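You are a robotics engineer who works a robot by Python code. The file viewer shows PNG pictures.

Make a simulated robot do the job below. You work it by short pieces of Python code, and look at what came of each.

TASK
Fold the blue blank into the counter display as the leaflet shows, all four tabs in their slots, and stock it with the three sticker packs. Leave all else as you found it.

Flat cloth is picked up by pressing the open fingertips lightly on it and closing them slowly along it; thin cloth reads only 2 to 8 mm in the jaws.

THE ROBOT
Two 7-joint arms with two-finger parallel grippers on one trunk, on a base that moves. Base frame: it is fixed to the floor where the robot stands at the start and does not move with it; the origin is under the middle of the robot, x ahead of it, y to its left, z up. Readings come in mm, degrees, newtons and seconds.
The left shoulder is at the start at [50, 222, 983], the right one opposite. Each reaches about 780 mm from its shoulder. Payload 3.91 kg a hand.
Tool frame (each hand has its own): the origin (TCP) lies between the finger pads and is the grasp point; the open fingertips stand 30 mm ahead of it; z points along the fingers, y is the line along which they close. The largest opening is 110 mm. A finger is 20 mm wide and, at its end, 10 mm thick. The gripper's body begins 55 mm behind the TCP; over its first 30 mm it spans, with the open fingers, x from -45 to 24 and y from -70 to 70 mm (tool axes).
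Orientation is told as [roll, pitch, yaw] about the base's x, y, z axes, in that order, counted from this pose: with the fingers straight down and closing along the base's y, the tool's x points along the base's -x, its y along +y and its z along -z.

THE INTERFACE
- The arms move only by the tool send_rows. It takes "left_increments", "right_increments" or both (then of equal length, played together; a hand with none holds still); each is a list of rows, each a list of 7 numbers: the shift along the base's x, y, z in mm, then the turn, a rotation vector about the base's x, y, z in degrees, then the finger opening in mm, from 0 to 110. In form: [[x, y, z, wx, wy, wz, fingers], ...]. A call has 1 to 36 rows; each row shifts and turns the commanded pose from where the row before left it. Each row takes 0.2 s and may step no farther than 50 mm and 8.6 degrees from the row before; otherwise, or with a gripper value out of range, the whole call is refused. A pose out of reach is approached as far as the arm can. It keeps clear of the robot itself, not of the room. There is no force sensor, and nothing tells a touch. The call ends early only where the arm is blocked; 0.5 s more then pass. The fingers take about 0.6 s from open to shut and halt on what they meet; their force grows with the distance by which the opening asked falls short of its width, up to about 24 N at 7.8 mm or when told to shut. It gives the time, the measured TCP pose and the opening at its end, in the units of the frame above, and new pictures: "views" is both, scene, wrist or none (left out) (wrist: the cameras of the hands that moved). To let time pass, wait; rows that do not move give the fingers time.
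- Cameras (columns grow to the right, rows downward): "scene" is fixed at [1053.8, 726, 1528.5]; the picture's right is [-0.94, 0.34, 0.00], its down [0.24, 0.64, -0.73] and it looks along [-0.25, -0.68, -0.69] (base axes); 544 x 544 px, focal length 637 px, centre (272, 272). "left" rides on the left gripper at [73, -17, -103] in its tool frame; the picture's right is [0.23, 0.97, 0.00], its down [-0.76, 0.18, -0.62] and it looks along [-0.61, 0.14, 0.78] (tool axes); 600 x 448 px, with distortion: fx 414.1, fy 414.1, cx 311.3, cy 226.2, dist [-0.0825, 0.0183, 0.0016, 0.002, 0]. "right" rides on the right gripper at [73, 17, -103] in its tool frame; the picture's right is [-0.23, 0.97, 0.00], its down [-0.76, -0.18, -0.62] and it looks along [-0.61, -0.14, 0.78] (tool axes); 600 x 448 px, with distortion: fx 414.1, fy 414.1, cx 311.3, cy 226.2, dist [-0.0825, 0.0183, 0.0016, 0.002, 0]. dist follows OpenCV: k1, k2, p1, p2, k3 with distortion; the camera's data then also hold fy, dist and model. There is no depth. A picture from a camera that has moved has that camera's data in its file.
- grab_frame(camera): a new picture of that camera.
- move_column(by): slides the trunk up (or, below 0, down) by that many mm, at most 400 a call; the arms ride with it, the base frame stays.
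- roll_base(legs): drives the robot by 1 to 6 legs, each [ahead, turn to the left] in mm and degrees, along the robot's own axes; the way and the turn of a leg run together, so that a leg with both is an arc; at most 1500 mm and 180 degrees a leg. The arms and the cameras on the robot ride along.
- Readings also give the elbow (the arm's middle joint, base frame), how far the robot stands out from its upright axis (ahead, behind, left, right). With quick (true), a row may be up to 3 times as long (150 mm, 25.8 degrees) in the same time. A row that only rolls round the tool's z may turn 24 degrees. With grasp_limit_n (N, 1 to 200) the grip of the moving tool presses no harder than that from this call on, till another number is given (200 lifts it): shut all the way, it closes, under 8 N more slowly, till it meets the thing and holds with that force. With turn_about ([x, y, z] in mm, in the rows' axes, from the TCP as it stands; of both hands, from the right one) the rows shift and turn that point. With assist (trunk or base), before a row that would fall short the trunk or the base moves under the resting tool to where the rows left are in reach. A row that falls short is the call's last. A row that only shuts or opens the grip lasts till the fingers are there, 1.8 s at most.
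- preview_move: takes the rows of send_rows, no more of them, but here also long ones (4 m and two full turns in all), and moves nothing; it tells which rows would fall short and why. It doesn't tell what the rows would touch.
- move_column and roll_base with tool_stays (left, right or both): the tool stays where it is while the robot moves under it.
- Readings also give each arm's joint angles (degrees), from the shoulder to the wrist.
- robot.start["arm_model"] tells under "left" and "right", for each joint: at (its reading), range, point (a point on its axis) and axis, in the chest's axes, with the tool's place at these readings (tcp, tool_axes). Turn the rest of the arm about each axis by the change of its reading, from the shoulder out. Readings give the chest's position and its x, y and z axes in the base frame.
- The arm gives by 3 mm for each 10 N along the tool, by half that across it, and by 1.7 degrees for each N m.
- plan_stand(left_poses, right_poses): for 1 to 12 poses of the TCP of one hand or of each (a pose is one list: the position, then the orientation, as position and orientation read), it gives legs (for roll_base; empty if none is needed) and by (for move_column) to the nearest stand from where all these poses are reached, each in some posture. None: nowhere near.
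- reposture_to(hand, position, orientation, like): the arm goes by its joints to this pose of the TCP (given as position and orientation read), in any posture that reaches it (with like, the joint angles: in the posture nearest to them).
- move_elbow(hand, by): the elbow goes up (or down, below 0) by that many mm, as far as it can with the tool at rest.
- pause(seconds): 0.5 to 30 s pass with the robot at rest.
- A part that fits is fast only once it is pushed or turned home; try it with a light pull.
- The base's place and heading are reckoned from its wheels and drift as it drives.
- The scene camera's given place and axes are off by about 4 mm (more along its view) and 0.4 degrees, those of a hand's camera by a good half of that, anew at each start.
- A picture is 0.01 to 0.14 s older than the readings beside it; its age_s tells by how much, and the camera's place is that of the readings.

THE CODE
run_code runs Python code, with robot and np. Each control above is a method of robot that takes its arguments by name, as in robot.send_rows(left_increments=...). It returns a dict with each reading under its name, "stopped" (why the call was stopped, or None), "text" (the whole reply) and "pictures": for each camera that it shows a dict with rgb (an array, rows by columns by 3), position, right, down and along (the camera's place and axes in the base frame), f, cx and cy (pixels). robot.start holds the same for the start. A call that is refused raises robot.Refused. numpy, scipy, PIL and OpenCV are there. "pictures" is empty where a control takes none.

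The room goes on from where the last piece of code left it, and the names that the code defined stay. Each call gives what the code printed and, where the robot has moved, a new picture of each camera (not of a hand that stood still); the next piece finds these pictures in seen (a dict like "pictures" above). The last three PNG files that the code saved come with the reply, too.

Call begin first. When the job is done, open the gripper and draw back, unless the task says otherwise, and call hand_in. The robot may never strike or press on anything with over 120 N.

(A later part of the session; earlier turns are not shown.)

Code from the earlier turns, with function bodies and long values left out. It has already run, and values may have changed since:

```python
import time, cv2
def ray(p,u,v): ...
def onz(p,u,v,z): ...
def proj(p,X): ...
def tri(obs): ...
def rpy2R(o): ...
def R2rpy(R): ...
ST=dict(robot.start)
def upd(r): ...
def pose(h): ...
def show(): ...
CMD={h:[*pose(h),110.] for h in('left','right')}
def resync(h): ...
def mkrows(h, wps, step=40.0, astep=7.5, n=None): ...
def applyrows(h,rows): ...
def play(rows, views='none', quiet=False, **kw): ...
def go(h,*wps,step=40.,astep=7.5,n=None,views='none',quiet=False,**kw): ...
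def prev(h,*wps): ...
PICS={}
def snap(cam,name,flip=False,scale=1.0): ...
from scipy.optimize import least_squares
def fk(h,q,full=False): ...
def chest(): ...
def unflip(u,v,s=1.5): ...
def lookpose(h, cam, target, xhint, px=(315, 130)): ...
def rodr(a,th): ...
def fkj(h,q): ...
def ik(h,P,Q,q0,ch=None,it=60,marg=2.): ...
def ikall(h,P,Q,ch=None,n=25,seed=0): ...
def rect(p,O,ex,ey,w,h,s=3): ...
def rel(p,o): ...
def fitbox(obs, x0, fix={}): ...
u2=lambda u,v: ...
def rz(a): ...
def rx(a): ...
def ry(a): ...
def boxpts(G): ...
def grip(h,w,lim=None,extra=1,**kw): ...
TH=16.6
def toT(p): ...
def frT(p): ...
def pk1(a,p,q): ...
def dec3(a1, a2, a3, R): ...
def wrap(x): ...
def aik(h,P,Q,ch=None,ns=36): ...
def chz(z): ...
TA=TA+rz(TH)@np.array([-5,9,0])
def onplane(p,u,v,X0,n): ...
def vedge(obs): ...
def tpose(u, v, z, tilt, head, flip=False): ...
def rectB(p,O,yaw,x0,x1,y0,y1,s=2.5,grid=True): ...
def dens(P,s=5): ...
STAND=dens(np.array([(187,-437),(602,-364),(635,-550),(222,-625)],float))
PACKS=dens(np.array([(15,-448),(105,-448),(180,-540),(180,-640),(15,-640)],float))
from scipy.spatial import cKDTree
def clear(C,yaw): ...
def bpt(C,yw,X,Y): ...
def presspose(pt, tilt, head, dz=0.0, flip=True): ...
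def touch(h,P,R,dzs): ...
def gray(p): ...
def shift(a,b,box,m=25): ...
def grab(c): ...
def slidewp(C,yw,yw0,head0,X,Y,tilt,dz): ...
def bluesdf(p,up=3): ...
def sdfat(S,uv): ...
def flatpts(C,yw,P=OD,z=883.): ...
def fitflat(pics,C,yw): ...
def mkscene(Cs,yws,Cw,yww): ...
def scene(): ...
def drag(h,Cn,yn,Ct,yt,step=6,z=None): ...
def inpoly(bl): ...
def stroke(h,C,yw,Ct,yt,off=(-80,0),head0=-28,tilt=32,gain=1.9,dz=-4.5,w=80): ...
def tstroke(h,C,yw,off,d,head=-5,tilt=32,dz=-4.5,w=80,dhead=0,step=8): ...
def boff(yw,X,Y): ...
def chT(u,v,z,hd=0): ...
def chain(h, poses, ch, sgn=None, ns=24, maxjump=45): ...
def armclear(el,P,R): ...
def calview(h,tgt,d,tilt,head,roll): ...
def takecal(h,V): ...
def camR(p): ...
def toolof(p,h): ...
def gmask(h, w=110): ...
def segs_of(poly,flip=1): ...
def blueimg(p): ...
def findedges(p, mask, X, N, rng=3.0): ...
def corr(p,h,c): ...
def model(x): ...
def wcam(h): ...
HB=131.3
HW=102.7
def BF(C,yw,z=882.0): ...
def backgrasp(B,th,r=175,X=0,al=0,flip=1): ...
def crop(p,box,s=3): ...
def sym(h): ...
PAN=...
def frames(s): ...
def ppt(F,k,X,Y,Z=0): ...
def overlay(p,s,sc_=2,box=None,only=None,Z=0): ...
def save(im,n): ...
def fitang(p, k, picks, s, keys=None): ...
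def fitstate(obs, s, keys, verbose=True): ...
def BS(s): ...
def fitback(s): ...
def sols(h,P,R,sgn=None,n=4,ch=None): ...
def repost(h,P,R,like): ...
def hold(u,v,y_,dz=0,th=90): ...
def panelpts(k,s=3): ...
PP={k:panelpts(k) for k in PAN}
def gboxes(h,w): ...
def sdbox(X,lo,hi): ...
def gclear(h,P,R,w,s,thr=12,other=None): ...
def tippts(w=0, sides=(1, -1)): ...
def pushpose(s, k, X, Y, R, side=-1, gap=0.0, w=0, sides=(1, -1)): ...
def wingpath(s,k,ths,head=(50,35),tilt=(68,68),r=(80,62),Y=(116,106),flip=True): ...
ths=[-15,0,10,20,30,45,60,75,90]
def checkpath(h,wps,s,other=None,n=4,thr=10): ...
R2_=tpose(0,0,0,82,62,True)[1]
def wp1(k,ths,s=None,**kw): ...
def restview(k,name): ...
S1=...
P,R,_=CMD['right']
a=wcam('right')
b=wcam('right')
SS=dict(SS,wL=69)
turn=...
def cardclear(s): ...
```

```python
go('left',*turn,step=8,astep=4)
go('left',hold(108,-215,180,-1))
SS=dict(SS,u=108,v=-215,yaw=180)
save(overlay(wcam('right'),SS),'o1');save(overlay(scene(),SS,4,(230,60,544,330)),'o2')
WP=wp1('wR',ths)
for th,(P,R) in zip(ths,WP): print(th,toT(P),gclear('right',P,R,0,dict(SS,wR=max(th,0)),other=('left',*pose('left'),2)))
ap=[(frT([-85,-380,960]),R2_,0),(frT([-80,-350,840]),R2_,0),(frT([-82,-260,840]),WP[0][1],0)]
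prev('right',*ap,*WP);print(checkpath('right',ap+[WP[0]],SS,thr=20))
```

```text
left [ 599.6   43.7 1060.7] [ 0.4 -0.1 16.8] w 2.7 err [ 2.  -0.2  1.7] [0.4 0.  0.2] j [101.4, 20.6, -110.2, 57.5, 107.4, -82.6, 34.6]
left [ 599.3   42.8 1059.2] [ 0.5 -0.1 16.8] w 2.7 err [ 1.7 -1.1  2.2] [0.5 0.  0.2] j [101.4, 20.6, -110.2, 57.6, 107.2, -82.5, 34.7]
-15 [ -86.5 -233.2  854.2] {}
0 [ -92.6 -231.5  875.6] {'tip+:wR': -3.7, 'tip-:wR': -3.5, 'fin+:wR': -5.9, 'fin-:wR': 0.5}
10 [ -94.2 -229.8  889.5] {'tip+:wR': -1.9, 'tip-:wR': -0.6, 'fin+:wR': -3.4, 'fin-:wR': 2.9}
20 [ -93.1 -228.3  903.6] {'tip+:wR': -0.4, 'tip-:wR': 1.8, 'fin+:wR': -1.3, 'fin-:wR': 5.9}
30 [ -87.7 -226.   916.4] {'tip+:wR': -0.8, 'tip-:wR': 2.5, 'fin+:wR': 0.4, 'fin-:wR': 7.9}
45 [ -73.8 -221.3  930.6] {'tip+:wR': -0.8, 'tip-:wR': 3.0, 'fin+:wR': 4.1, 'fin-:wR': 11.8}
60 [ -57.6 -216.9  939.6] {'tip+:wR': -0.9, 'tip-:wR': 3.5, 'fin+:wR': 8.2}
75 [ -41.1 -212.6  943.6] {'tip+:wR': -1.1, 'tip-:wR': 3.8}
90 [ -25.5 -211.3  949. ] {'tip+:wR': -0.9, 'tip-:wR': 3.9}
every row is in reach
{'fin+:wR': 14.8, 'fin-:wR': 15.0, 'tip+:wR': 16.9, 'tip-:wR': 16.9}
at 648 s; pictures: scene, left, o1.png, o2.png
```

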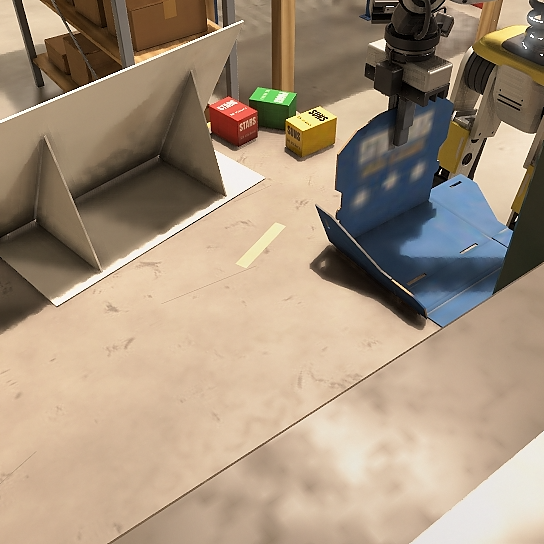

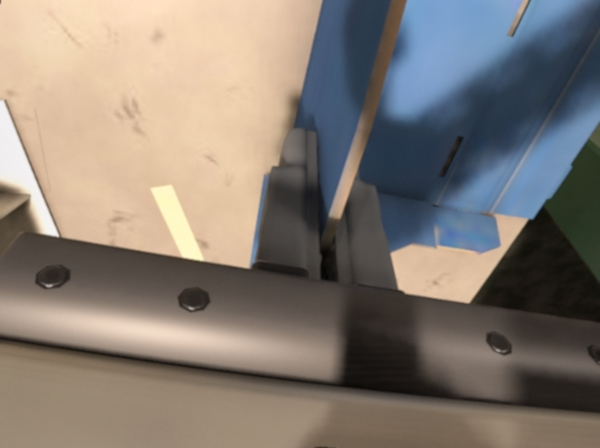

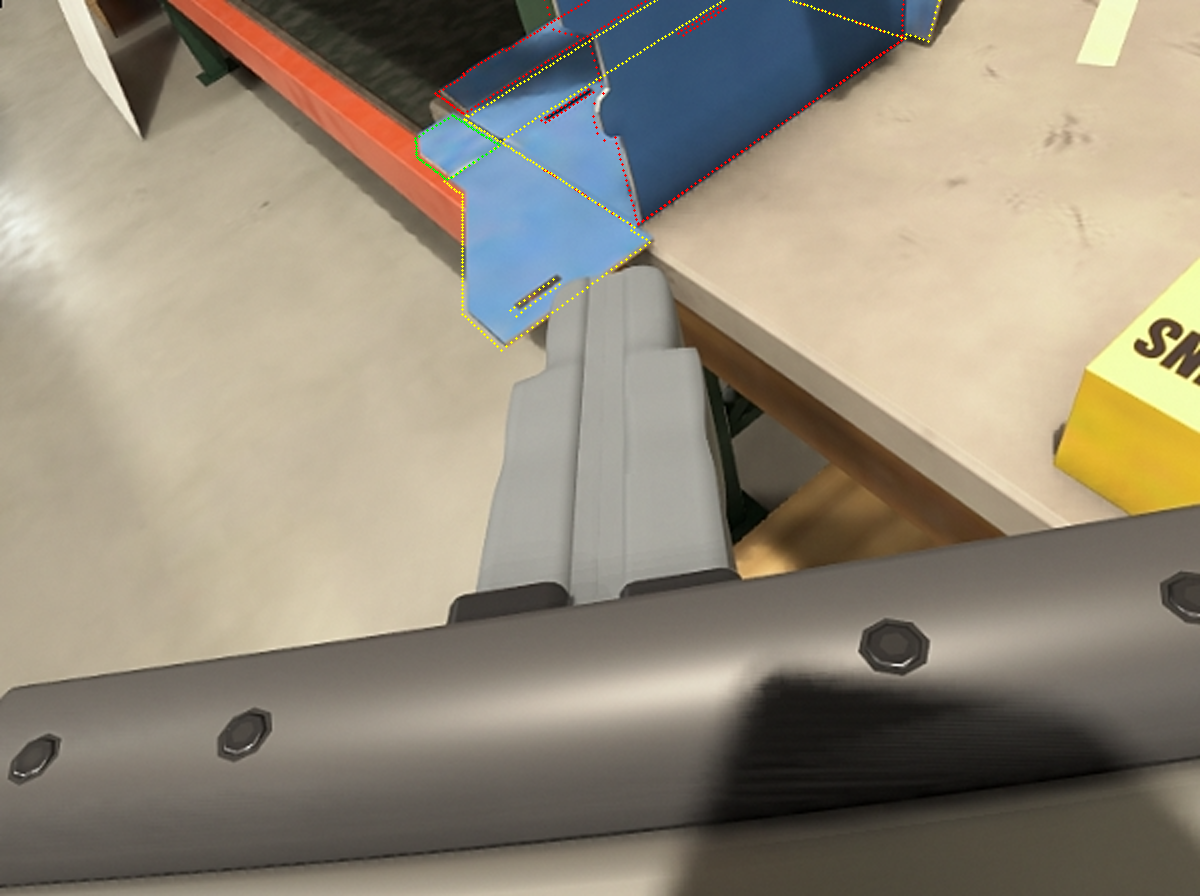

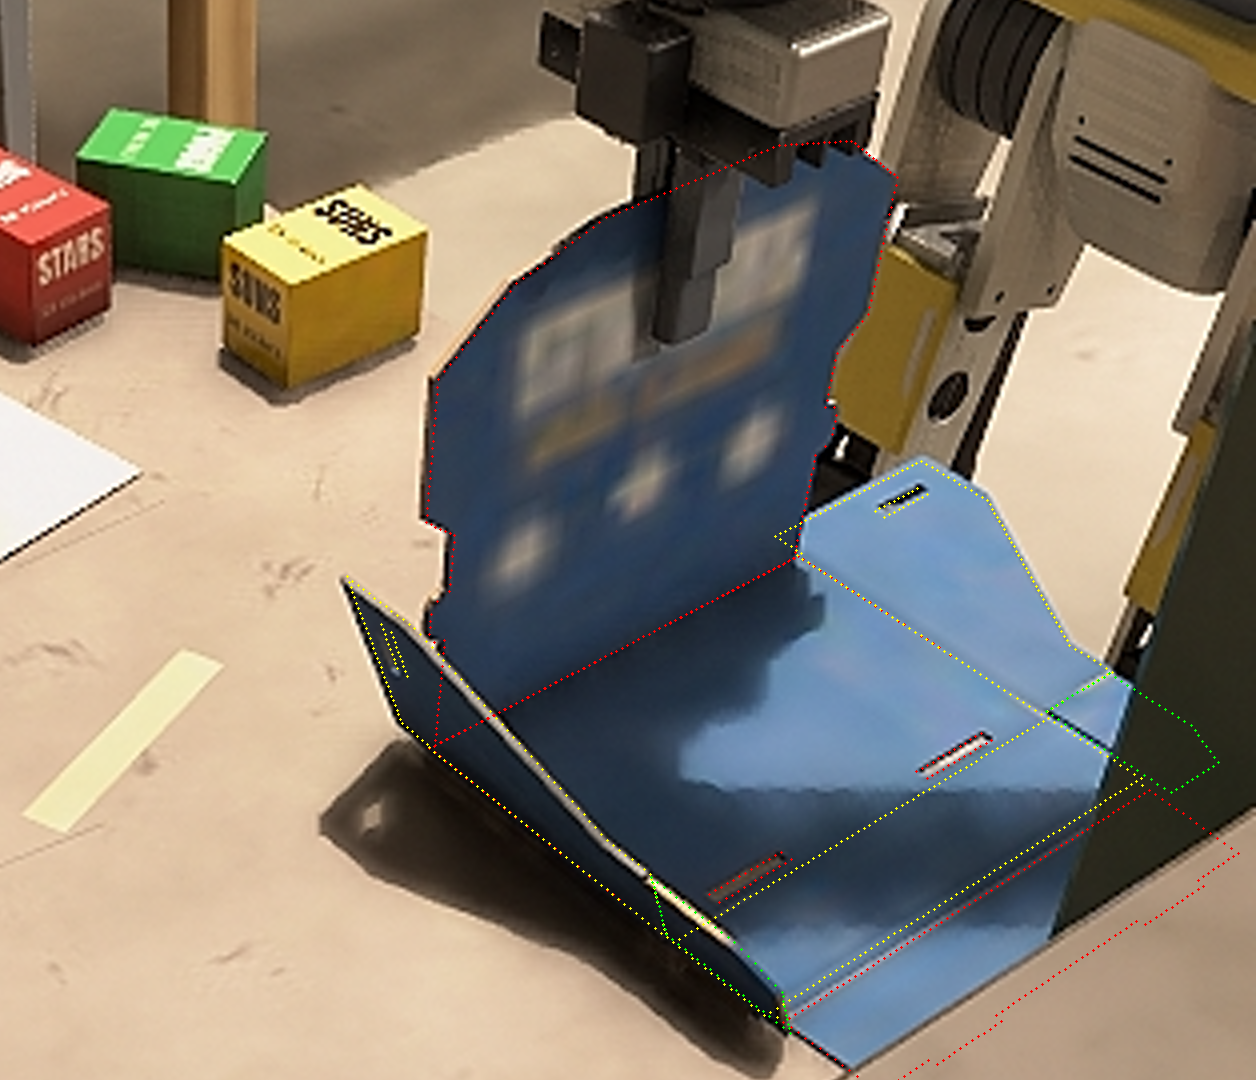

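```python
go('right',*ap,step=25);go('right',WP[0],step=10)
go('right',*wp1('wR',np.arange(-10,81,5)),step=8)
ims=[]
for th in(85,88,91):
    go('right',*wp1('wR',[th]),step=2);p=wcam('right');PICS['w%d'%th]=p;ims.append(np.array(crop(p,(290,30,420,220),4)))
save(np.hstack(ims),'o1')
```

```text
right [425.4 -41.5 840.8] [  -0.2   79.8 -113.6] w 0.1 err [0.1 1.9 0.8] [-0.2  0.1 -0. ] j [8.1, 6.1, -56.4, 81.3, -65.0, -3.9, -104.0]
right [411.1 -17.9 855.2] [  -0.1   79.9 -113.4] w 0.1 err [-2.3  1.1  1. ] [-0.1  0.1  0.1] j [12.0, 4.6, -63.0, 81.0, -60.7, -10.3, -104.9]
right [454.4  15.3 947.7] [   0.3   69.6 -126.1] w 0.1 err [-1.3 -0.2  2. ] [ 0.2 -0.2  0.4] j [32.8, 0.2, -74.2, 90.7, -20.6, -48.5, -123.4]
right [458.9  17.1 948.7] [   0.    68.6 -127.6] w 0.1 err [-1.6 -0.4  1.2] [-0.1  0.  -0. ] j [33.4, -0.5, -73.8, 89.9, -19.4, -49.7, -123.7]
right [461.3  19.1 948.1] [   0.2   67.9 -127.7] w 0.1 err [-2.2  0.5 -0.3] [-0.3  0.2  0.2] j [34.0, -1.0, -73.6, 89.4, -18.5, -50.6, -124.2]
right [464.3  18.6 949.3] [   0.3   67.7 -128.3] w 0.1 err [-2.3 -1.2  0.1] [-0.3  0.1 -0.2] j [34.1, -1.5, -73.4, 88.9, -18.5, -51.1, -124.1]
at 659 s; pictures: scene, right, o1.png
```

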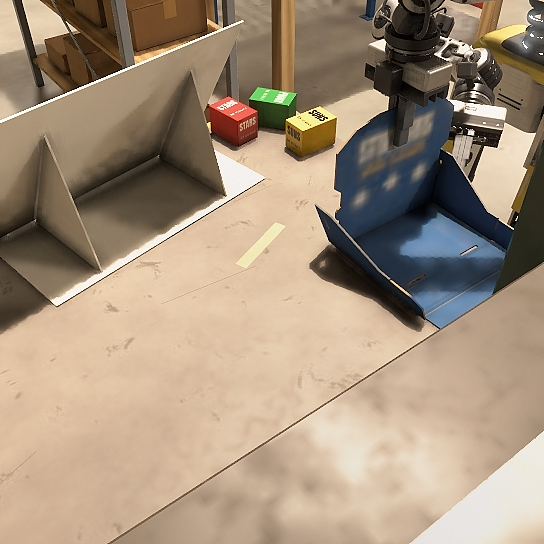

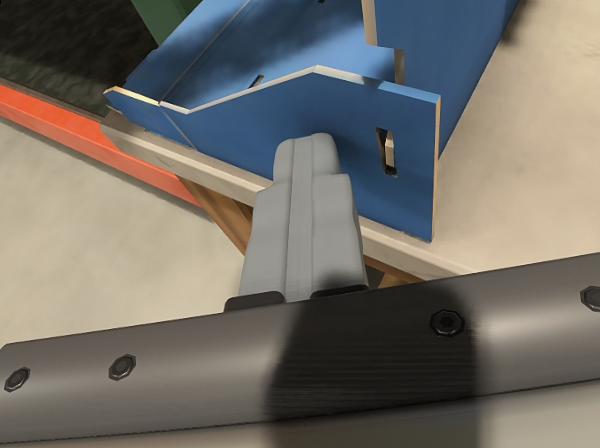

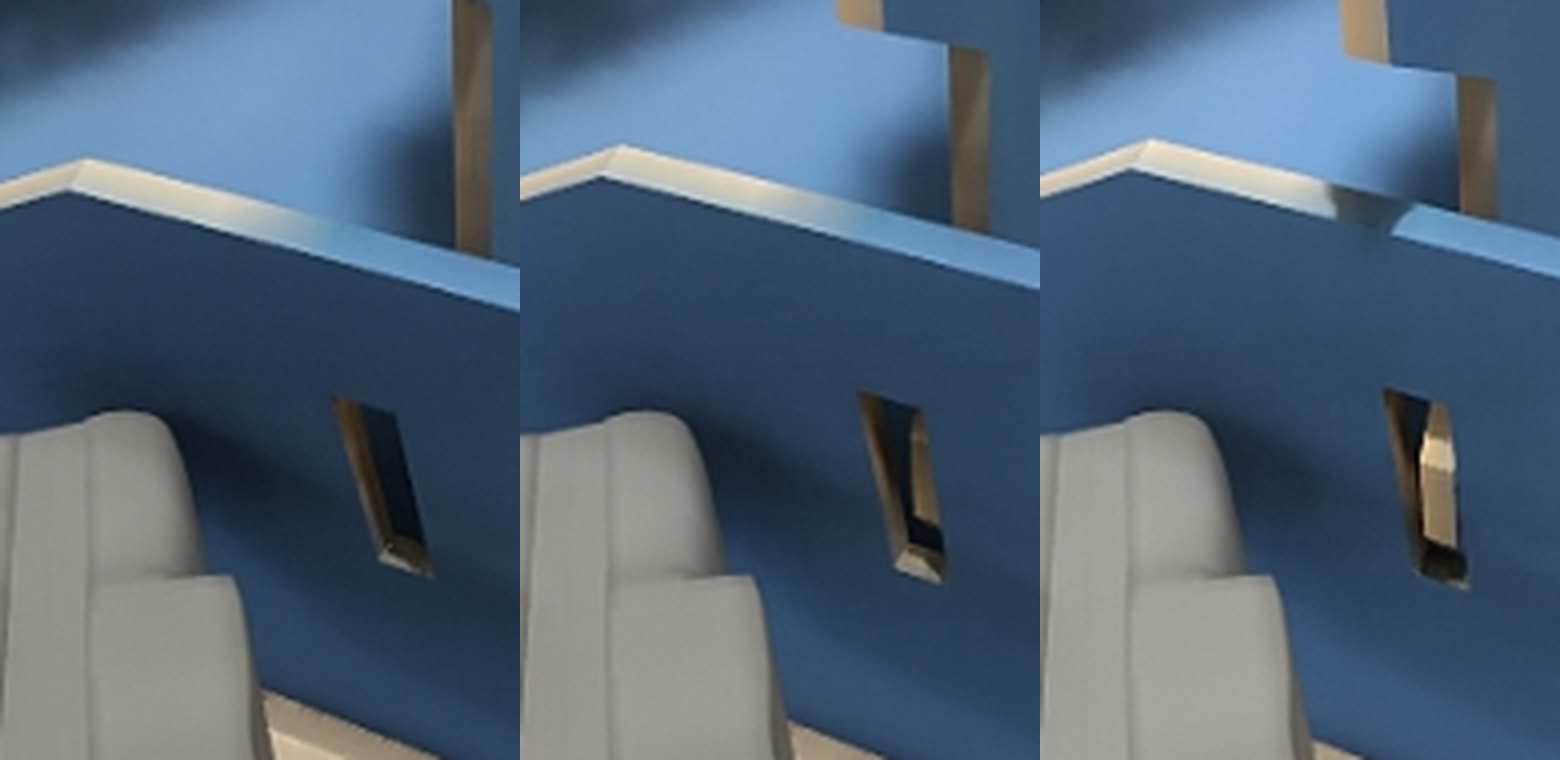

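```python
go('right',*wp1('wR',[93,95]),step=2);upd(robot.pause(seconds=25))
ims=[np.array(crop(wcam('right'),(290,30,420,220),4))]
go('left',hold(108,-215,180,0,88),hold(108,-215,180,0,86),step=2)
go('right',*wp1('wR',[88,80]),step=2);upd(robot.pause(seconds=0.5));ims.append(np.array(crop(wcam('right'),(290,30,420,220),4)))
upd(robot.pause(seconds=10));ims.append(np.array(crop(wcam('right'),(290,30,420,220),4)))
save(np.hstack(ims),'o1')
```

```text
right [470.3  22.6 948.6] [   0.3   67.8 -128.3] w 0.1 err [-0.6  1.4 -1.5] [-0.2  0.  -0.2] j [34.7, -1.7, -73.1, 88.0, -18.0, -50.5, -124.1]
left [ 602.8   31.8 1058.6] [ 4.8 -0.5 16.3] w 2.7 err [ 1.7 -0.4  1. ] [ 0.9 -0.3 -0.3] j [101.4, 17.2, -111.5, 56.6, 105.0, -83.7, 36.6]
right [455.8  17.4 945.7] [  -0.2   68.9 -126.8] w 0.1 err [ 0.1  1.9 -0. ] [-0.3  0.3  0.1] j [33.2, 0.0, -74.3, 90.3, -19.8, -49.0, -123.3]
at 700 s; pictures: scene, right, left, o1.png
```

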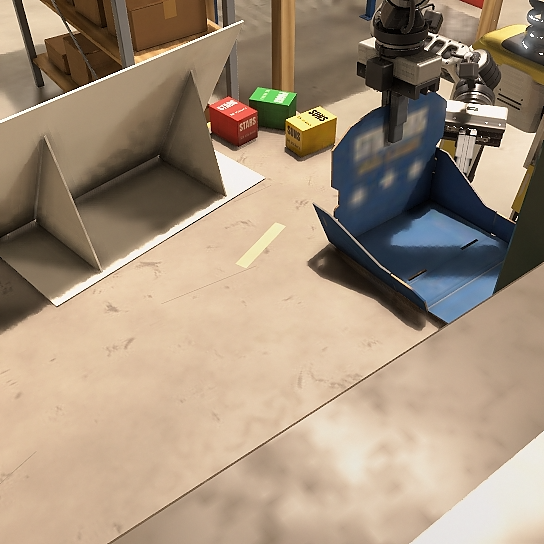

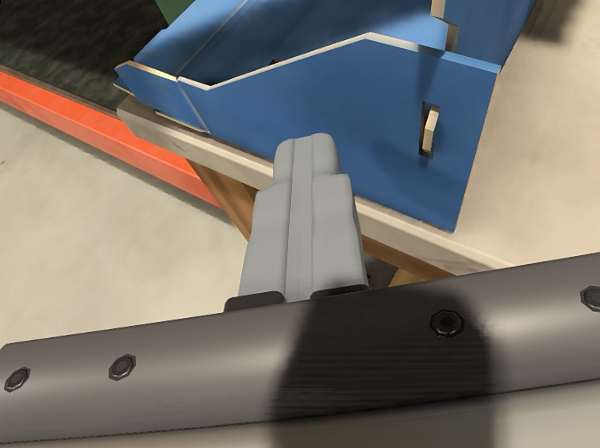

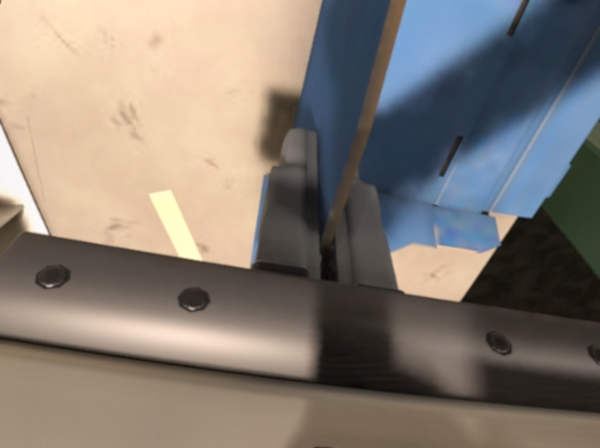

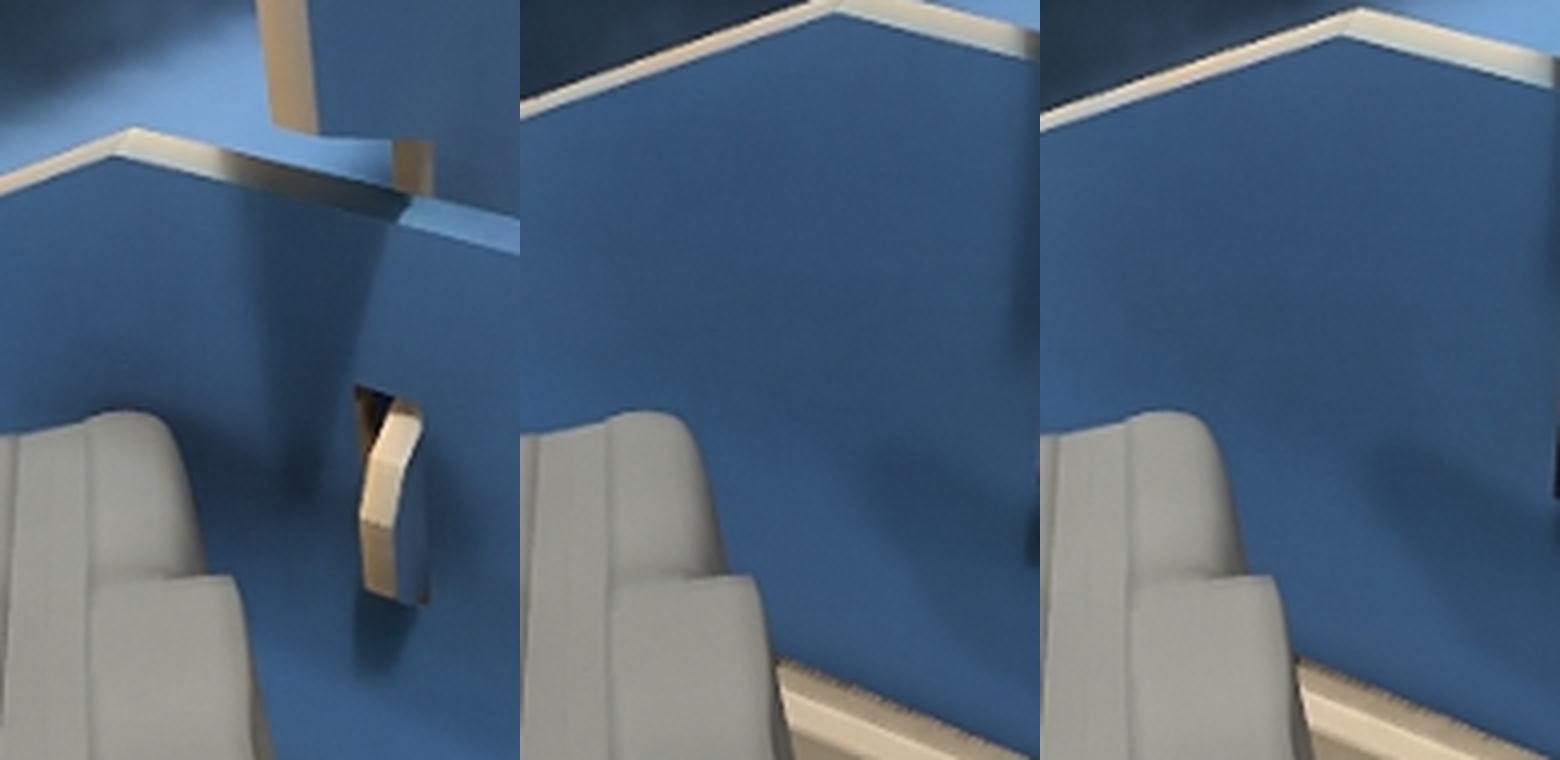

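```python
go('right',*wp1('wR',[88,92]),step=3,quiet=True)
go('left',hold(108,-215,180,0,90),step=3,quiet=True)
go('right',*wp1('wR',[85,75,65,55]),step=4,quiet=True)
go('right',(frT([-130,-300,1000]),None),tpose(-110,-430,1050,70,50,True))
SS=dict(SS,wR=69)
GO=dict(r=165,X=55,al=-52,flip=1)
for ur in(-470,-415):
  for yw_,cv in((90,-225),(80,-220)):
    B_=BF((66,cv),yw_)
    print(ur,yw_,[(th,(sols('left',*backgrasp(B_,th,**GO),None,1,chT(ur,-390,1232)) or [[0,-1]])[0][:2]) for th in(0,25,50,70,92)])
    print('   ',gclear('left',*backgrasp(B_,0,**GO),3,dict(SS,u=66,v=cv,yaw=yw_,back=0),30),gclear('left',*backgrasp(B_,90,**GO),3,dict(SS,u=66,v=cv,yaw=yw_,back=90),30))
```

```text
right [ 447.2 -211.2 1051.4] [   0.3   70.2 -112.9] w 0.1 err [0.1 3.1 1.4] [ 0.1 -0.2  0.2] j [41.7, 54.3, -71.0, 140.3, 9.5, -38.4, -129.8]
-470 90 [(0, ([-14, 53, -27, 95, -4, 41, -52], 49)), (25, ([-18, 66, -16, 114, -33, 24, 8], 30)), (50, ([10, 70, -24, 113, 115, -40, -105], 31)), (70, ([45, 63, -47, 98, 117, -59, -85], 46)), (92, ([89, 49, -102, 66, -32, 70, 92], 45))]
    {'tip+:back': 0.3, 'tip-:back': 0.3, 'fin+:back': 0.3, 'fin-:back': 0.3, 'body:back': 4.3} {'tip+:back': 0.3, 'tip-:back': 0.3, 'fin+:back': 0.3, 'fin-:back': 0.3, 'body:back': 4.4, 'wrist:post': 37.5}
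-470 80 [(0, ([3, 60, -45, 83, 0, 56, -49], 59)), (25, ([-11, 61, -11, 102, -41, 46, 14], 42)), (50, ([18, 66, -27, 101, -57, 56, 61], 43)), (70, ([76, 64, -87, 86, -40, 62, 73], 53)), (92, ([91, 40, -110, 51, -24, 83, 80], 32))]
    {'tip+:back': 0.3, 'tip-:back': 0.3, 'fin+:back': 0.3, 'fin-:back': 0.3, 'body:back': 4.3} {'tip+:back': 0.3, 'tip-:back': 0.3, 'fin+:back': 0.3, 'fin-:back': 0.3, 'body:back': 4.4, 'wrist:post': 3.3}
-415 90 [(0, ([-22, 60, -32, 101, 12, 44, -70], 43)), (25, ([-40, 65, 0, 122, -27, 23, -2], 22)), (50, ([-18, 80, -5, 124, 125, -30, -114], 20)), (70, ([27, 70, -33, 111, 116, -56, -82], 33)), (92, ([82, 60, -91, 85, -41, 67, 100], 48))]
    {'tip+:back': 0.3, 'tip-:back': 0.3, 'fin+:back': 0.3, 'fin-:back': 0.3, 'body:back': 4.3} {'tip+:back': 0.3, 'tip-:back': 0.3, 'fin+:back': 0.3, 'fin-:back': 0.3, 'body:back': 4.4, 'wrist:post': 37.5}
-415 80 [(0, ([-2, 68, -51, 90, 11, 57, -63], 54)), (25, ([-32, 69, -2, 111, -27, 41, 0], 33)), (50, ([-7, 69, -5, 113, 123, -54, -119], 31)), (70, ([36, 66, -38, 100, -59, 69, 86], 44)), (92, ([90, 53, -104, 73, -32, 75, 87], 40))]
    {'tip+:back': 0.3, 'tip-:back': 0.3, 'fin+:back': 0.3, 'fin-:back': 0.3, 'body:back': 4.3} {'tip+:back': 0.3, 'tip-:back': 0.3, 'fin+:back': 0.3, 'fin-:back': 0.3, 'body:back': 4.4, 'wrist:post': 3.3}
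at 707 s; pictures: scene, right, left
```

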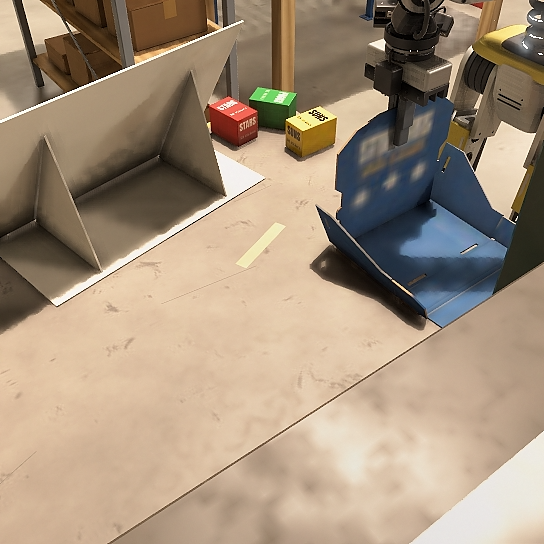

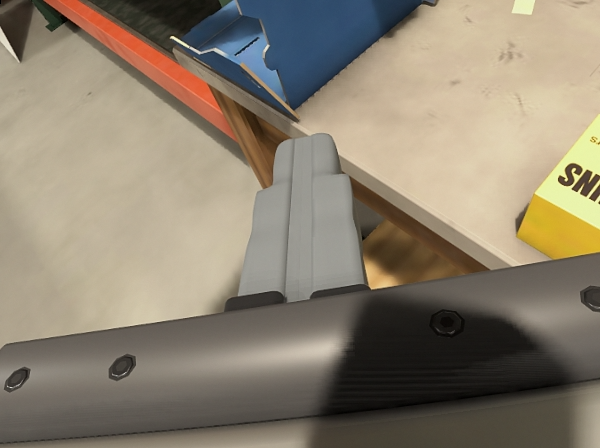

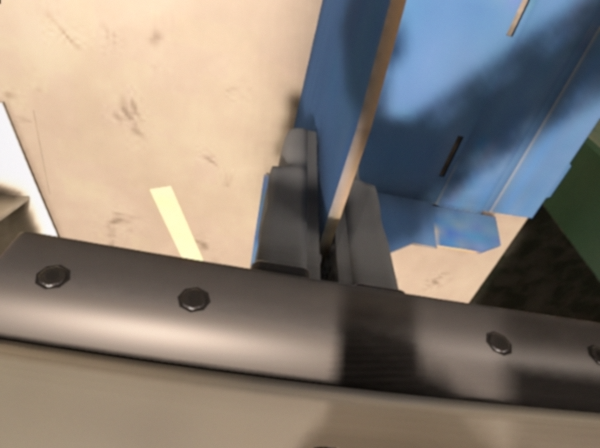

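```python
GO=dict(r=170,X=62,al=-48,flip=1)
S2=dict(u=66,v=-232,yaw=90,z=882.,back=0,wL=69,wR=69)
def ovp(s,k,th,r=72,Y=108,head=55,tilt=52,flip=True,gap=0):
    sg=1 if k=='wR' else -1
    return pushpose(dict(s,**{k:th}),k,sg*(HW+r),Y,tpose(0,0,0,tilt,head,flip)[1],gap=gap)
LH=('left',*backgrasp(BS(S2),0,**GO),3)
def pressR(s,dz=0,X=-25,r=28,tilt=38,head=38):
    q=toT(ppt(frames(s),'back',X,HB+r));return presspose(q[:2],tilt,head,dz-1.6)
for ur in(-470,-420):
    ch=chT(ur,-390,1232);print('--',ur)
    for th in(60,90,118):
        P,R=ovp(S2,'wL',th);print('R push',th,gclear('right',P,R,0,dict(S2,wL=max(th,69)),15,LH),sols('right',P,R,None,1,ch))
    P,R=pressR(S2);RH=('right',P,R,0);print('R press',gclear('right',P,R,0,dict(S2,wL=92),20,LH),sols('right',P,R,None,1,ch))
    for th in(60,90,112):
        P,R=ovp(S2,'wR',th,head=-55);print('L push',th,gclear('left',P,R,0,dict(S2,wR=max(th,69)),15,RH),sols('left',P,R,None,1,ch))
    for head,tilt in((60,25),(90,30),(45,35)):
        R=tpose(0,0,0,tilt,head,False)[1]
        P,R=pushpose(dict(S2,wL=80),'wL',-(HW+55),72,R,side=1)
        print('hook',head,tilt,gclear('right',P,R,0,dict(S2,wL=80,back=90),25,('left',*backgrasp(BS(S2),90,**GO),3)),sols('right',P,R,None,1,ch))
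```

```text
-- -470
R push 60 {'tip+:wL': 14.5, 'tip-:wL': 9.2, 'body:packs': 14.3} [([73, 32, -97, 90, -117, 23, 14], 47, [-169.0, -753.0, 1152.0])]
R push 90 {'tip+:wL': 3.8, 'tip-:wL': -0.3, 'fin-:wL': 13.0} [([75, 27, -98, 88, -121, 25, 22], 43, [-155.0, -728.0, 1158.0])]
R push 118 {'tip+:wL': 3.8, 'tip-:wL': -1.0} [([75, 20, -98, 84, -124, 26, 27], 40, [-144.0, -697.0, 1156.0])]
R press {'tip+:base': 14.8, 'tip+:back': -0.2, 'tip+:table': 2.2, 'tip-:base': 19.2, 'tip-:back': -0.3, 'tip-:table': 2.2, 'body:wL': -5.0} [([69, 3, -96, 80, 40, -53, -126], 26, [-143.0, -609.0, 1122.0])]
L push 60 {'tip+:wR': 9.2, 'tip-:wR': 14.6} [([54, 63, -70, 75, -51, 45, -72], 69, [-293.0, 89.0, 1150.0])]
L push 90 {'tip+:wR': -0.8, 'tip-:wR': 3.8, 'fin+:wR': 12.9} [([38, 57, -42, 81, -74, 52, -57], 63, [-300.0, 74.0, 1105.0])]
L push 112 {'tip+:wR': -1.0, 'tip-:wR': 3.9} [([41, 56, -47, 85, -76, 48, -52], 59, [-293.0, 71.0, 1106.0])]
hook 60 25 {'tip+:wL': -0.6, 'tip-:wL': -3.7, 'fin+:back': 24.8, 'fin+:wL': -1.3, 'fin-:wL': -0.9, 'body:back': -28.7, 'wrist:back': 18.9} [([78, 5, -89, 56, 85, -59, -11], 28, [-128.0, -620.0, 1172.0])]
hook 90 30 {'tip+:wL': -6.0, 'tip-:wL': -5.1, 'fin+:wL': -1.6, 'fin-:wL': 6.1, 'body:back': -8.8} [([77, 0, -83, 35, 103, -67, -62], 23, [-130.0, -591.0, 1167.0])]
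hook 45 35 {'tip+:wL': -0.1, 'tip-:wL': -4.6, 'fin+:back': 13.1, 'fin+:wL': -2.7, 'fin-:wL': -4.0, 'body:back': -31.7, 'body:wL': 17.6, 'wrist:back': 17.8} [([78, 12, -93, 71, 69, -47, 21], 35, [-132.0, -655.0, 1168.0])]
-- -420
R push 60 {'tip+:wL': 14.5, 'tip-:wL': 9.2, 'body:packs': 14.3} [([48, 34, -68, 102, -130, 41, 8], 34, [-174.0, -764.0, 1065.0])]
R push 90 {'tip+:wL': 3.8, 'tip-:wL': -0.3, 'fin-:wL': 13.0} [([78, 30, -104, 101, 40, -27, -136], 36, [-110.0, -745.0, 1172.0])]
R push 118 {'tip+:wL': 3.8, 'tip-:wL': -1.0} [([78, 23, -104, 97, 38, -29, -132], 40, [-96.0, -712.0, 1169.0])]
R press {'tip+:base': 14.8, 'tip+:back': -0.2, 'tip+:table': 2.2, 'tip-:base': 19.2, 'tip-:back': -0.3, 'tip-:table': 2.2, 'body:wL': -5.0} [([64, 5, -94, 91, 31, -62, -121], 28, [-103.0, -620.0, 1098.0])]
L push 60 {'tip+:wR': 9.2, 'tip-:wR': 14.6} [([19, 62, -25, 88, -73, 53, -61], 56, [-303.0, 90.0, 1097.0])]
L push 90 {'tip+:wR': -0.8, 'tip-:wR': 3.8, 'fin+:wR': 12.9} [([24, 63, -32, 94, -76, 49, -54], 50, [-296.0, 92.0, 1106.0])]
L push 112 {'tip+:wR': -1.0, 'tip-:wR': 3.9} [([28, 63, -39, 97, -79, 45, -48], 47, [-287.0, 91.0, 1109.0])]
hook 60 25 {'tip+:wL': -0.6, 'tip-:wL': -3.7, 'fin+:back': 24.8, 'fin+:wL': -1.3, 'fin-:wL': -0.9, 'body:back': -28.7, 'wrist:back': 18.9} [([80, 12, -94, 74, 81, -57, 3], 35, [-79.0, -655.0, 1180.0])]
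hook 90 30 {'tip+:wL': -6.0, 'tip-:wL': -5.1, 'fin+:wL': -1.6, 'fin-:wL': 6.1, 'body:back': -8.8} [([77, 11, -89, 61, 101, -61, -46], 34, [-81.0, -651.0, 1168.0])]
hook 45 35 {'tip+:wL': -0.1, 'tip-:wL': -4.6, 'fin+:back': 13.1, 'fin+:wL': -2.7, 'fin-:wL': -4.0, 'body:back': -31.7, 'body:wL': 17.6, 'wrist:back': 17.8} [([80, 17, -98, 86, 61, -48, 35], 40, [-84.0, -679.0, 1179.0])]
at 707 s; pictures: none, as the robot has not moved
```

```python
go('right',tpose(-110,-500,1080,60,50,True))
r=upd(robot.roll_base(legs=[[50,0]],tool_stays='left'));resync('right');print(pose('left')[0]-CMD['left'][0],toT([*ST['robot x, y, heading'][:2],0]))
go('left',hold(100,-218,150,1),hold(90,-225,120,1),hold(80,-232,90,1),hold(66,-232,90,1),step=8,astep=4)
go('left',*[hold(66,-232,90,0,th) for th in np.linspace(86,64,7)])
go('left',(None,None,50),n=5)
SS=dict(SS,u=66,v=-232,yaw=90,back=64)
print(fitback(SS));save(overlay(scene(),SS,4,(230,60,544,330)),'o2');save(overlay(wcam('right'),SS),'o1')
```

```text
!! None ['right hand out of reach, approached as far as the arm can: row 2 (row 2: joint 4 at its end (1 is at the shoulder); short by 10.0 mm and 1.0 degrees)']
right [ 467.3 -269.2 1077.9] [  -0.2   61.2 -112.8] w 0.1 err [0. 0. 0.] [0. 0. 0.] j [58.1, 69.9, -74.1, 143.8, 39.0, -35.3, -141.2]
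[2.4 0.6 0.5] [-420.2 -388.6    0. ]
left [ 552.2   21.1 1059.9] [  0.8  -0.3 -73.3] w 2.7 err [ 3.1 -1.6  0.9] [-0.1 -0.9  0.1] j [103.9, 36.2, -106.6, 93.8, 100.2, -80.5, -34.2]
left [ 479.    -1.5 1041.4] [ 26.9   0.  -73.6] w 2.7 err [ 3.9 -2.2  1.2] [ 0.3 -0.9 -0.2] j [106.9, 47.6, -113.8, 132.2, 63.0, -72.4, 0.8]
left [ 479.2   -1.4 1041.3] [ 26.8   0.  -73.6] w 50.4 err [ 4.1 -2.1  1.1] [ 0.2 -0.8 -0.2] j [106.9, 47.6, -113.8, 132.1, 63.1, -72.4, 0.7]
(np.float64(1.165919153073517), np.float64(68.5))
at 720 s; pictures: scene, right, left, o2.png, o1.png
```

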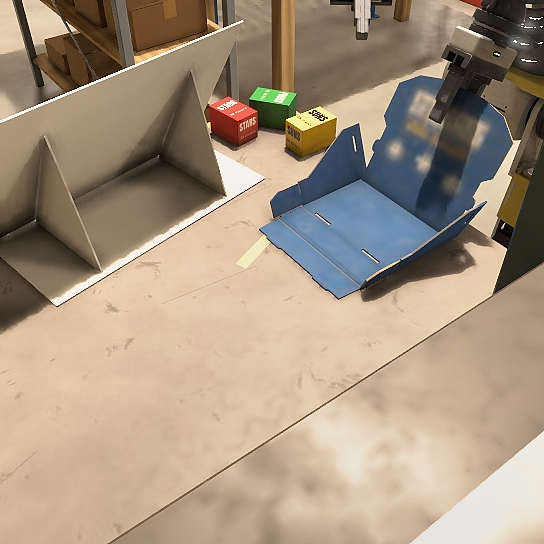

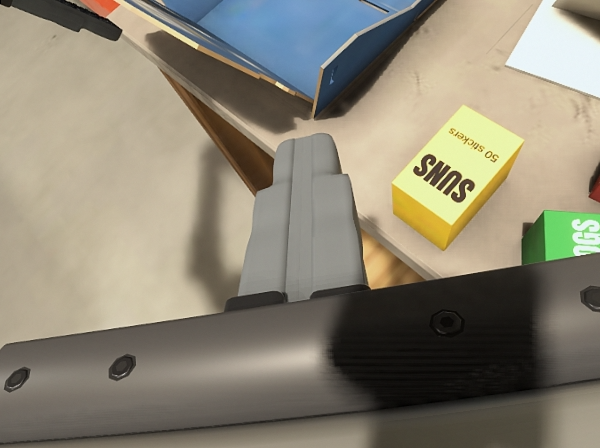

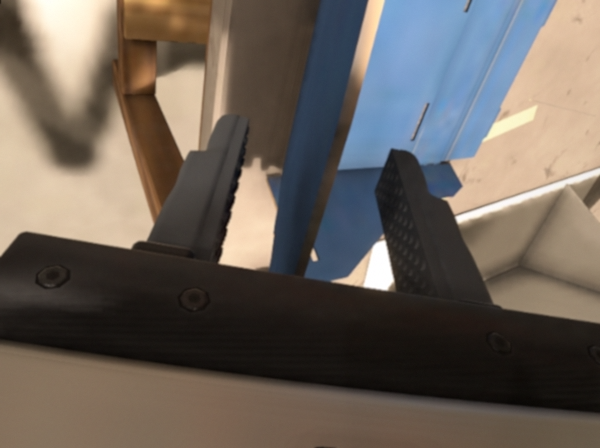

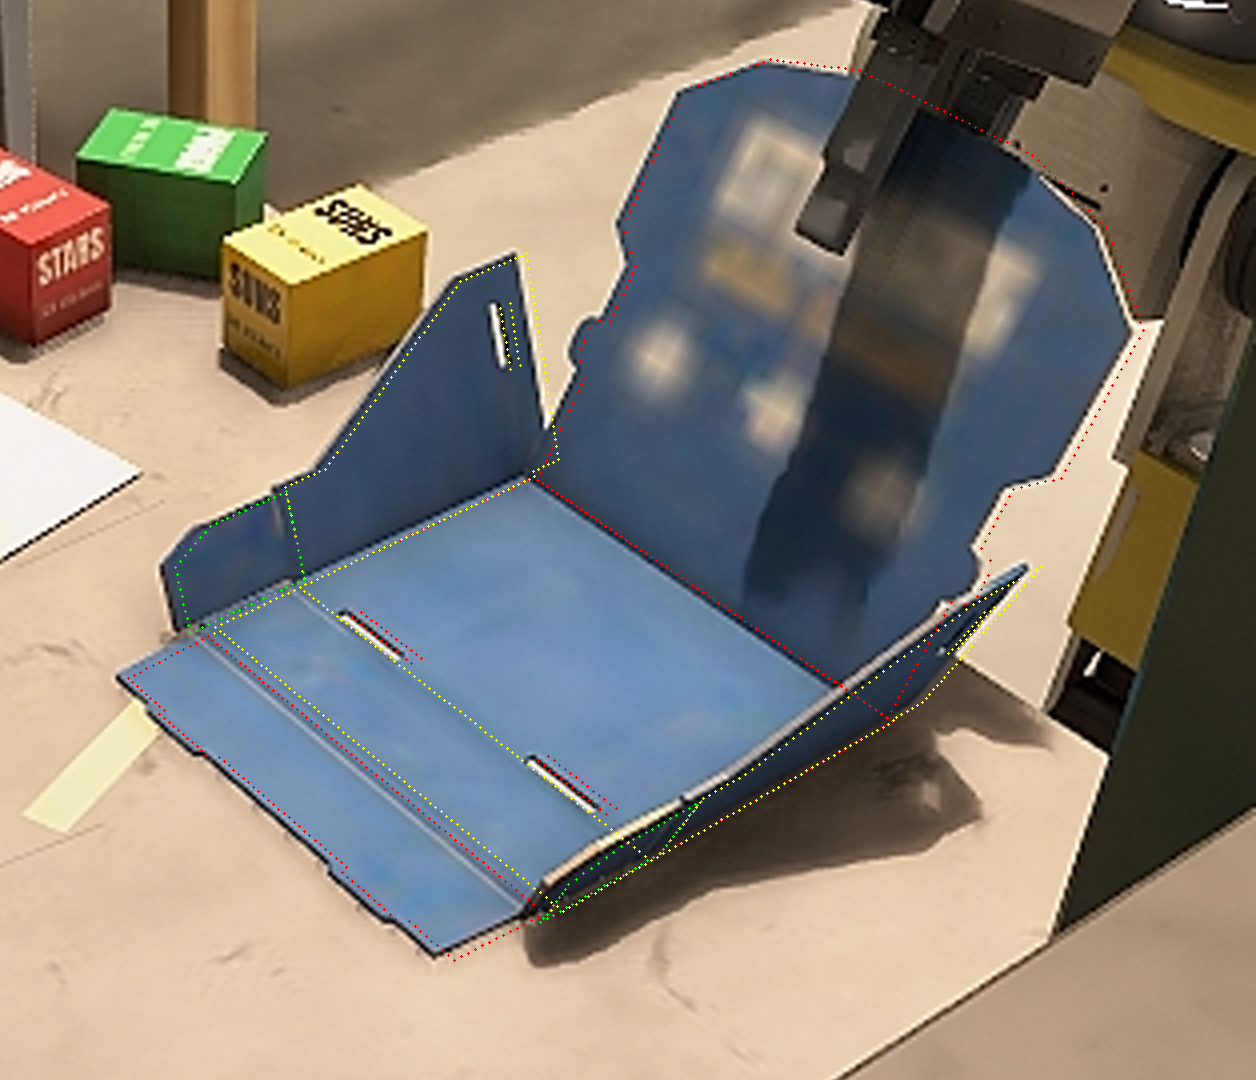

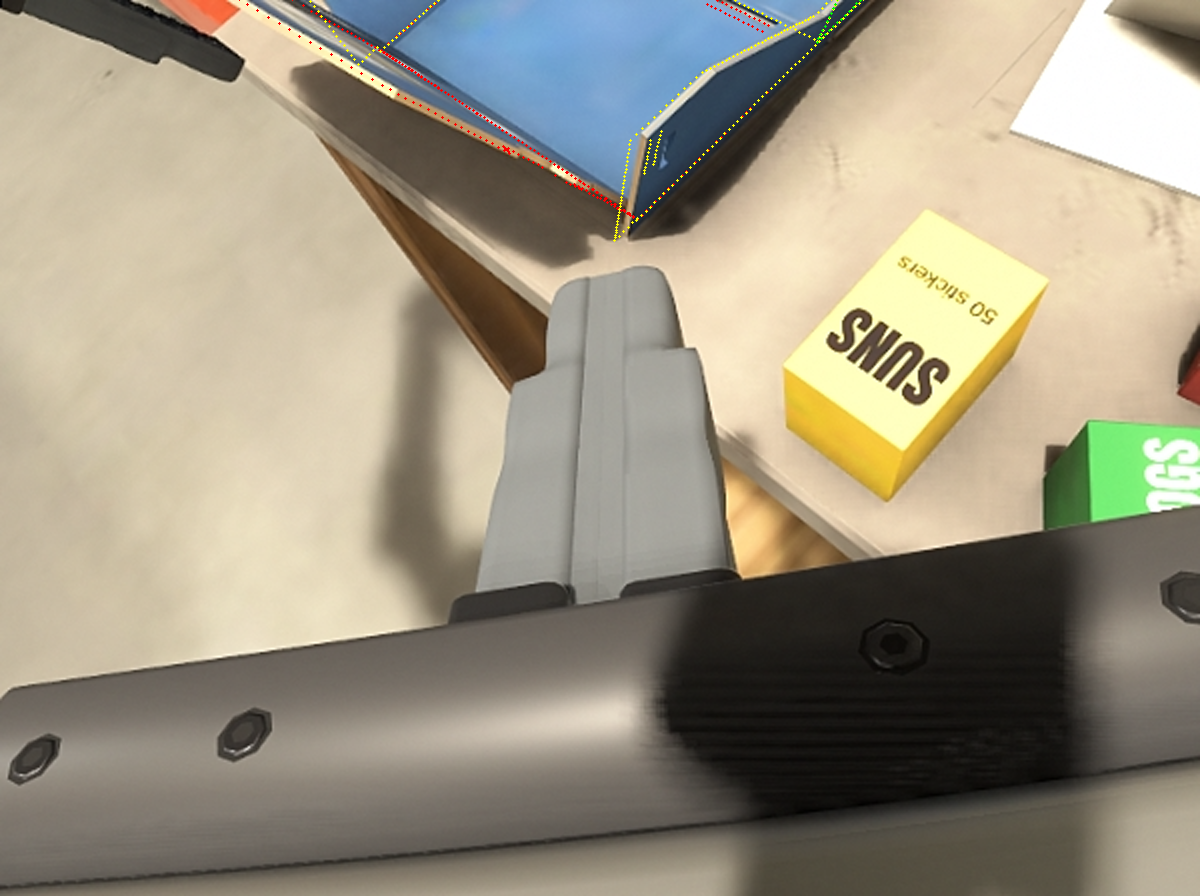

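```python
def freeedges(k):
    o=[]
    for j,P in enumerate(PAN[k]):
        ar=np.sum(P[:,0]*np.roll(P[:,1],-1)-P[:,1]*np.roll(P[:,0],-1));sg=(1 if ar>0 else -1)*(1 if j==0 else -1)
        for a,b in zip(P,np.roll(P,-1,0)):
            L=np.linalg.norm(b-a)
            if L<4.5: continue
            t=(b-a)/L;n=sg*np.array([t[1],-t[0]])
            for s in np.arange(2,L-1.9,3.):
                q=a+t*s;z=q+n*1.2
                if j==0 and any(cv2.pointPolygonTest(PAN[k2][0].astype(np.float32),(float(z[0]),float(z[1])),False)>=0 for k2 in PAN if k2!=k): continue
                o.append([*q,*n])
    return np.array(o).reshape(-1,4)
FE={k:freeedges(k) for k in PAN}
def occluded(F,cam,X,skip):
    occ=np.zeros(len(X),bool)
    for k in PAN:
        if k==skip: continue
        t,R=F[k];a=(cam-t)@R;b=(X-t)@R;f=a[2]/(a[2]-b[:,2]+1e-9);I=a[:2]+f[:,None]*(b[:,:2]-a[:2]);P=PAN[k][0].astype(np.float32)
        for i in np.where((f>0)&(f<0.995))[0]:
            if cv2.pointPolygonTest(P,(float(I[i,0]),float(I[i,1])),True)>-2.5: occ[i]=True
    return occ
def gripocc(cam,X,hands):
    occ=np.zeros(len(X),bool);fs=np.linspace(0.02,1,60)
    for h,P,R,w in hands:
        for f in fs:
            Q=(cam+(X-cam)*f-P)@R
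            for b,(lo,hi) in gboxes(h,w).items(): occ|=sdbox(Q,lo,hi)<3
    return occ
def hands(ex=None): return [(h,*pose(h),ST[h+'_gripper_width']) for h in('left','right') if h!=ex]
def view(c):
    p=scene() if c=='scene' else wcam(c)
    p['mask']=None if c=='scene' else gmask(c,ST[c+'_gripper_width']);p['hands']=hands(c);p['name']=c
    return p
def autofit(pics,s,keys,only=None,scales=(5,2,0.8),verbose=True):
    s=dict(s);Ss=[bluesdf(p) for p in pics]
    for sc_ in scales:
        F=frames(s);sel=[]
        for p,S in zip(pics,Ss):
            for k in (only or PAN):
                if not len(FE[k]): continue
                side=np.sign((p['position']-F[k][0])@F[k][1][:,2]);Lp=np.c_[FE[k][:,:2],np.full(len(FE[k]),side*1.2)];X=Lp@F[k][1].T+F[k][0]
                c=(X-p['position'])@camR(p);ok=(c[:,2]>25)&(np.abs(c[:,:2]).max(1)<0.95*c[:,2])
                vd=p['position']-X;ok&=np.abs(vd@F[k][1][:,2])/np.linalg.norm(vd,axis=1)>0.1
                uv=proj(p,X);H,W=p['rgb'].shape[:2];ok&=(uv[:,0]>4)&(uv[:,0]<W-5)&(uv[:,1]>4)&(uv[:,1]<H-5)
                if p.get('mask') is not None: ok&=p['mask'][uv[:,1].clip(0,H-1).astype(int),uv[:,0].clip(0,W-1).astype(int)]>0
                if ok.any(): ok[ok]&=~occluded(F,p['position'],X[ok],k)&~gripocc(p['position'],X[ok],p.get('hands',[]))
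                # keep edges that show against something not blue: own cut face or background
                N=np.c_[FE[k][:,2:],np.zeros(len(X))]@F[k][1].T;face=(N*vd).sum(1)/np.linalg.norm(vd,axis=1)>0.3
                if ok.any():
                    Xo=X[ok]+N[ok]*2;far=p['position']+(Xo-p['position'])*3;ok[ok]&=face[ok]|~occluded(F,p['position'],far,k)
                if ok.any(): sel.append((p,S,k,Lp[ok]))
        def f(a,split=False):
            F=frames(dict(s,**dict(zip(keys,a))));r=[sdfat(S,proj(p,L@F[k][1].T+F[k][0])) for p,S,k,L in sel]
            return r if split else np.concatenate(r)
        a0=np.array([s.get(q,882. if q=='z' else 0) for q in keys],float)
        r=least_squares(lambda d:np.r_[f(a0+d),d*0.02],np.zeros(len(keys)),loss='cauchy',f_scale=sc_,jac='3-point',diff_step=None,x_scale=1.0)
        s.update(zip(keys,(a0+r.x).round(2).tolist()))
    if verbose: print(s,[(p.get('name'),k,len(q),round(float(np.median(np.abs(q))),1)) for (p,S,k,L),q in zip(sel,f(a0+r.x,True))])
    return s
P,R,_=CMD['left'];go('left',(P-R[:,2]*80+[0,0,15],R),step=20)
errs=[]
for d in([20,0,30],[0,20,0],[0,0,20],[-10,10,0]):
    go('left',(CMD['left'][0]+d,None),quiet=True);Pc,Rc=toolof(grab('left'),'left');errs.append(Pc-CMD['left'][0]);print(pose('left')[0]-CMD['left'][0],errs[-1])
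SS=autofit([view('scene'),view('left'),view('right')],dict(SS,u=70),['u','v','yaw','back','wL','wR'])
```

```text
left [ 444.1  -11.2 1126.4] [ 26.9  -0.1 -73.6] w 50.4 err [ 2.6 -1.9 -0.7] [ 0.2 -0.9 -0.2] j [119.0, 50.7, -104.9, 138.5, 80.9, -80.3, -1.1]
[ 1.7 -1.7  1.9] [ 1.  -2.3  1.6]
[ 1.7 -2.8 -0.8] [ 2.6 -0.9 -0.3]
[ 3.3 -1.9 -0.4] [ 2.4 -2.2 -0.5]
[ 2.6 -1.6  0.5] [ 1.  -2.9  0.9]
{'u': 70.56, 'v': -234.64, 'yaw': 89.6, 'z': 882.0, 'back': 63.36, 'wL': 70.35, 'wR': 69.04} [('scene', 'base', 53, 0.7), ('scene', 'back', 167, 0.7), ('scene', 'wR', 104, 0.6), ('scene', 'wL', 95, 0.8), ('scene', 'eR', 31, 0.8), ('scene', 'eL', 30, 0.6), ('scene', 'front', 15, 0.3), ('scene', 'lip', 85, 0.2), ('left', 'base', 26, 2.2), ('left', 'back', 16, 0.4), ('left', 'wL', 77, 2.1), ('left', 'eL', 21, 1.8), ('left', 'strip', 1, 0.6), ('left', 'lip', 57, 2.4), ('right', 'base', 14, 0.6), ('right', 'wL', 89, 0.9), ('right', 'front', 7, 0.2)]
at 725 s; pictures: scene, left
```

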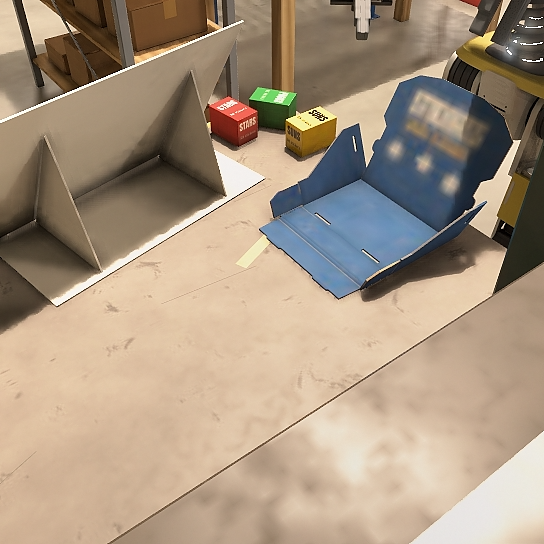

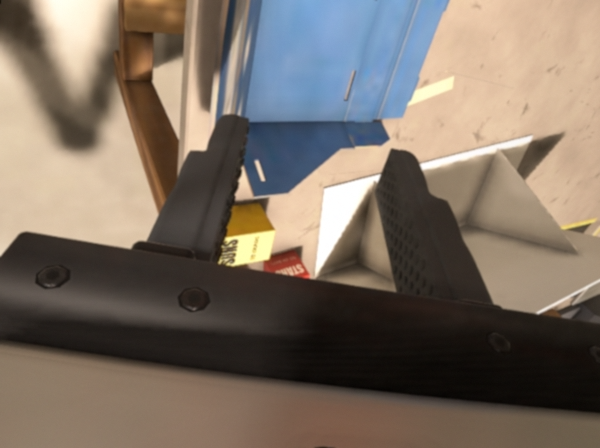

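```python
B=BS(SS);Pg,Rg=backgrasp(B,SS['back'],**GO)
Ph=Pg-Rg[:,2]*90+[0,0,70]
s=sols('left',Ph,Rg,1,8);print(toT(Ph),s,sols('left',Pg,Rg,1,4))
go('left',(Ph,Rg,50))
like=[a[0] for a in s if a[0][0]>50][0]
repost('left',Ph,Rg,like)
prev('left',(Pg-Rg[:,2]*80,Rg),(Pg,Rg),*[backgrasp(B,th,**GO) for th in list(np.arange(55,-4,-7))+[20,40,60,75,90]])
```

```text
[ -42.3 -105.  1157.8] [([70, 95, -63, 117, -44, 59, 91], 27, [-369.0, 132.0, 1245.0]), ([27, 101, -26, 117, -35, 54, 83], 27, [-372.0, 128.0, 1287.0]), ([14, 109, -20, 117, -24, 49, 73], 27, [-370.0, 117.0, 1327.0]), ([7, 117, -19, 117, -11, 47, 62], 27, [-363.0, 102.0, 1365.0]), ([2, 125, -19, 117, 2, 46, 50], 22, [-353.0, 81.0, 1400.0]), ([-3, 133, -21, 117, 15, 47, 38], 14, [-338.0, 57.0, 1430.0]), ([-7, 141, -24, 117, 27, 50, 28], 6, [-321.0, 28.0, 1455.0]), ([154, 97, -142, 117, -52, 66, 97], 5, [-363.0, 131.0, 1204.0])] [([16, 73, -24, 118, -72, 50, 98], 26, [-321.0, 115.0, 1147.0]), ([37, 79, -50, 118, -64, 42, 94], 26, [-313.0, 123.0, 1187.0]), ([88, 81, -106, 118, -53, 34, 86], 26, [-302.0, 125.0, 1227.0]), ([7, 56, -5, 118, -84, 67, 103], 26, [-327.0, 80.0, 1071.0])]
left [ 421.8  115.4 1158.8] [  38.2  -41.8 -100.9] w 50.4 err [ 2.7 -1.1  1. ] [-0.4 -1.   0.3] j [110.5, 94.2, -102.3, 116.9, 132.9, -60.5, -87.3]
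None [79.6, 94.7, -73.5, 117.0, -44.9, 59.4, 90.8] [-0.  -1.1  0.4]
every row is in reach
at 731 s; pictures: scene, left
```

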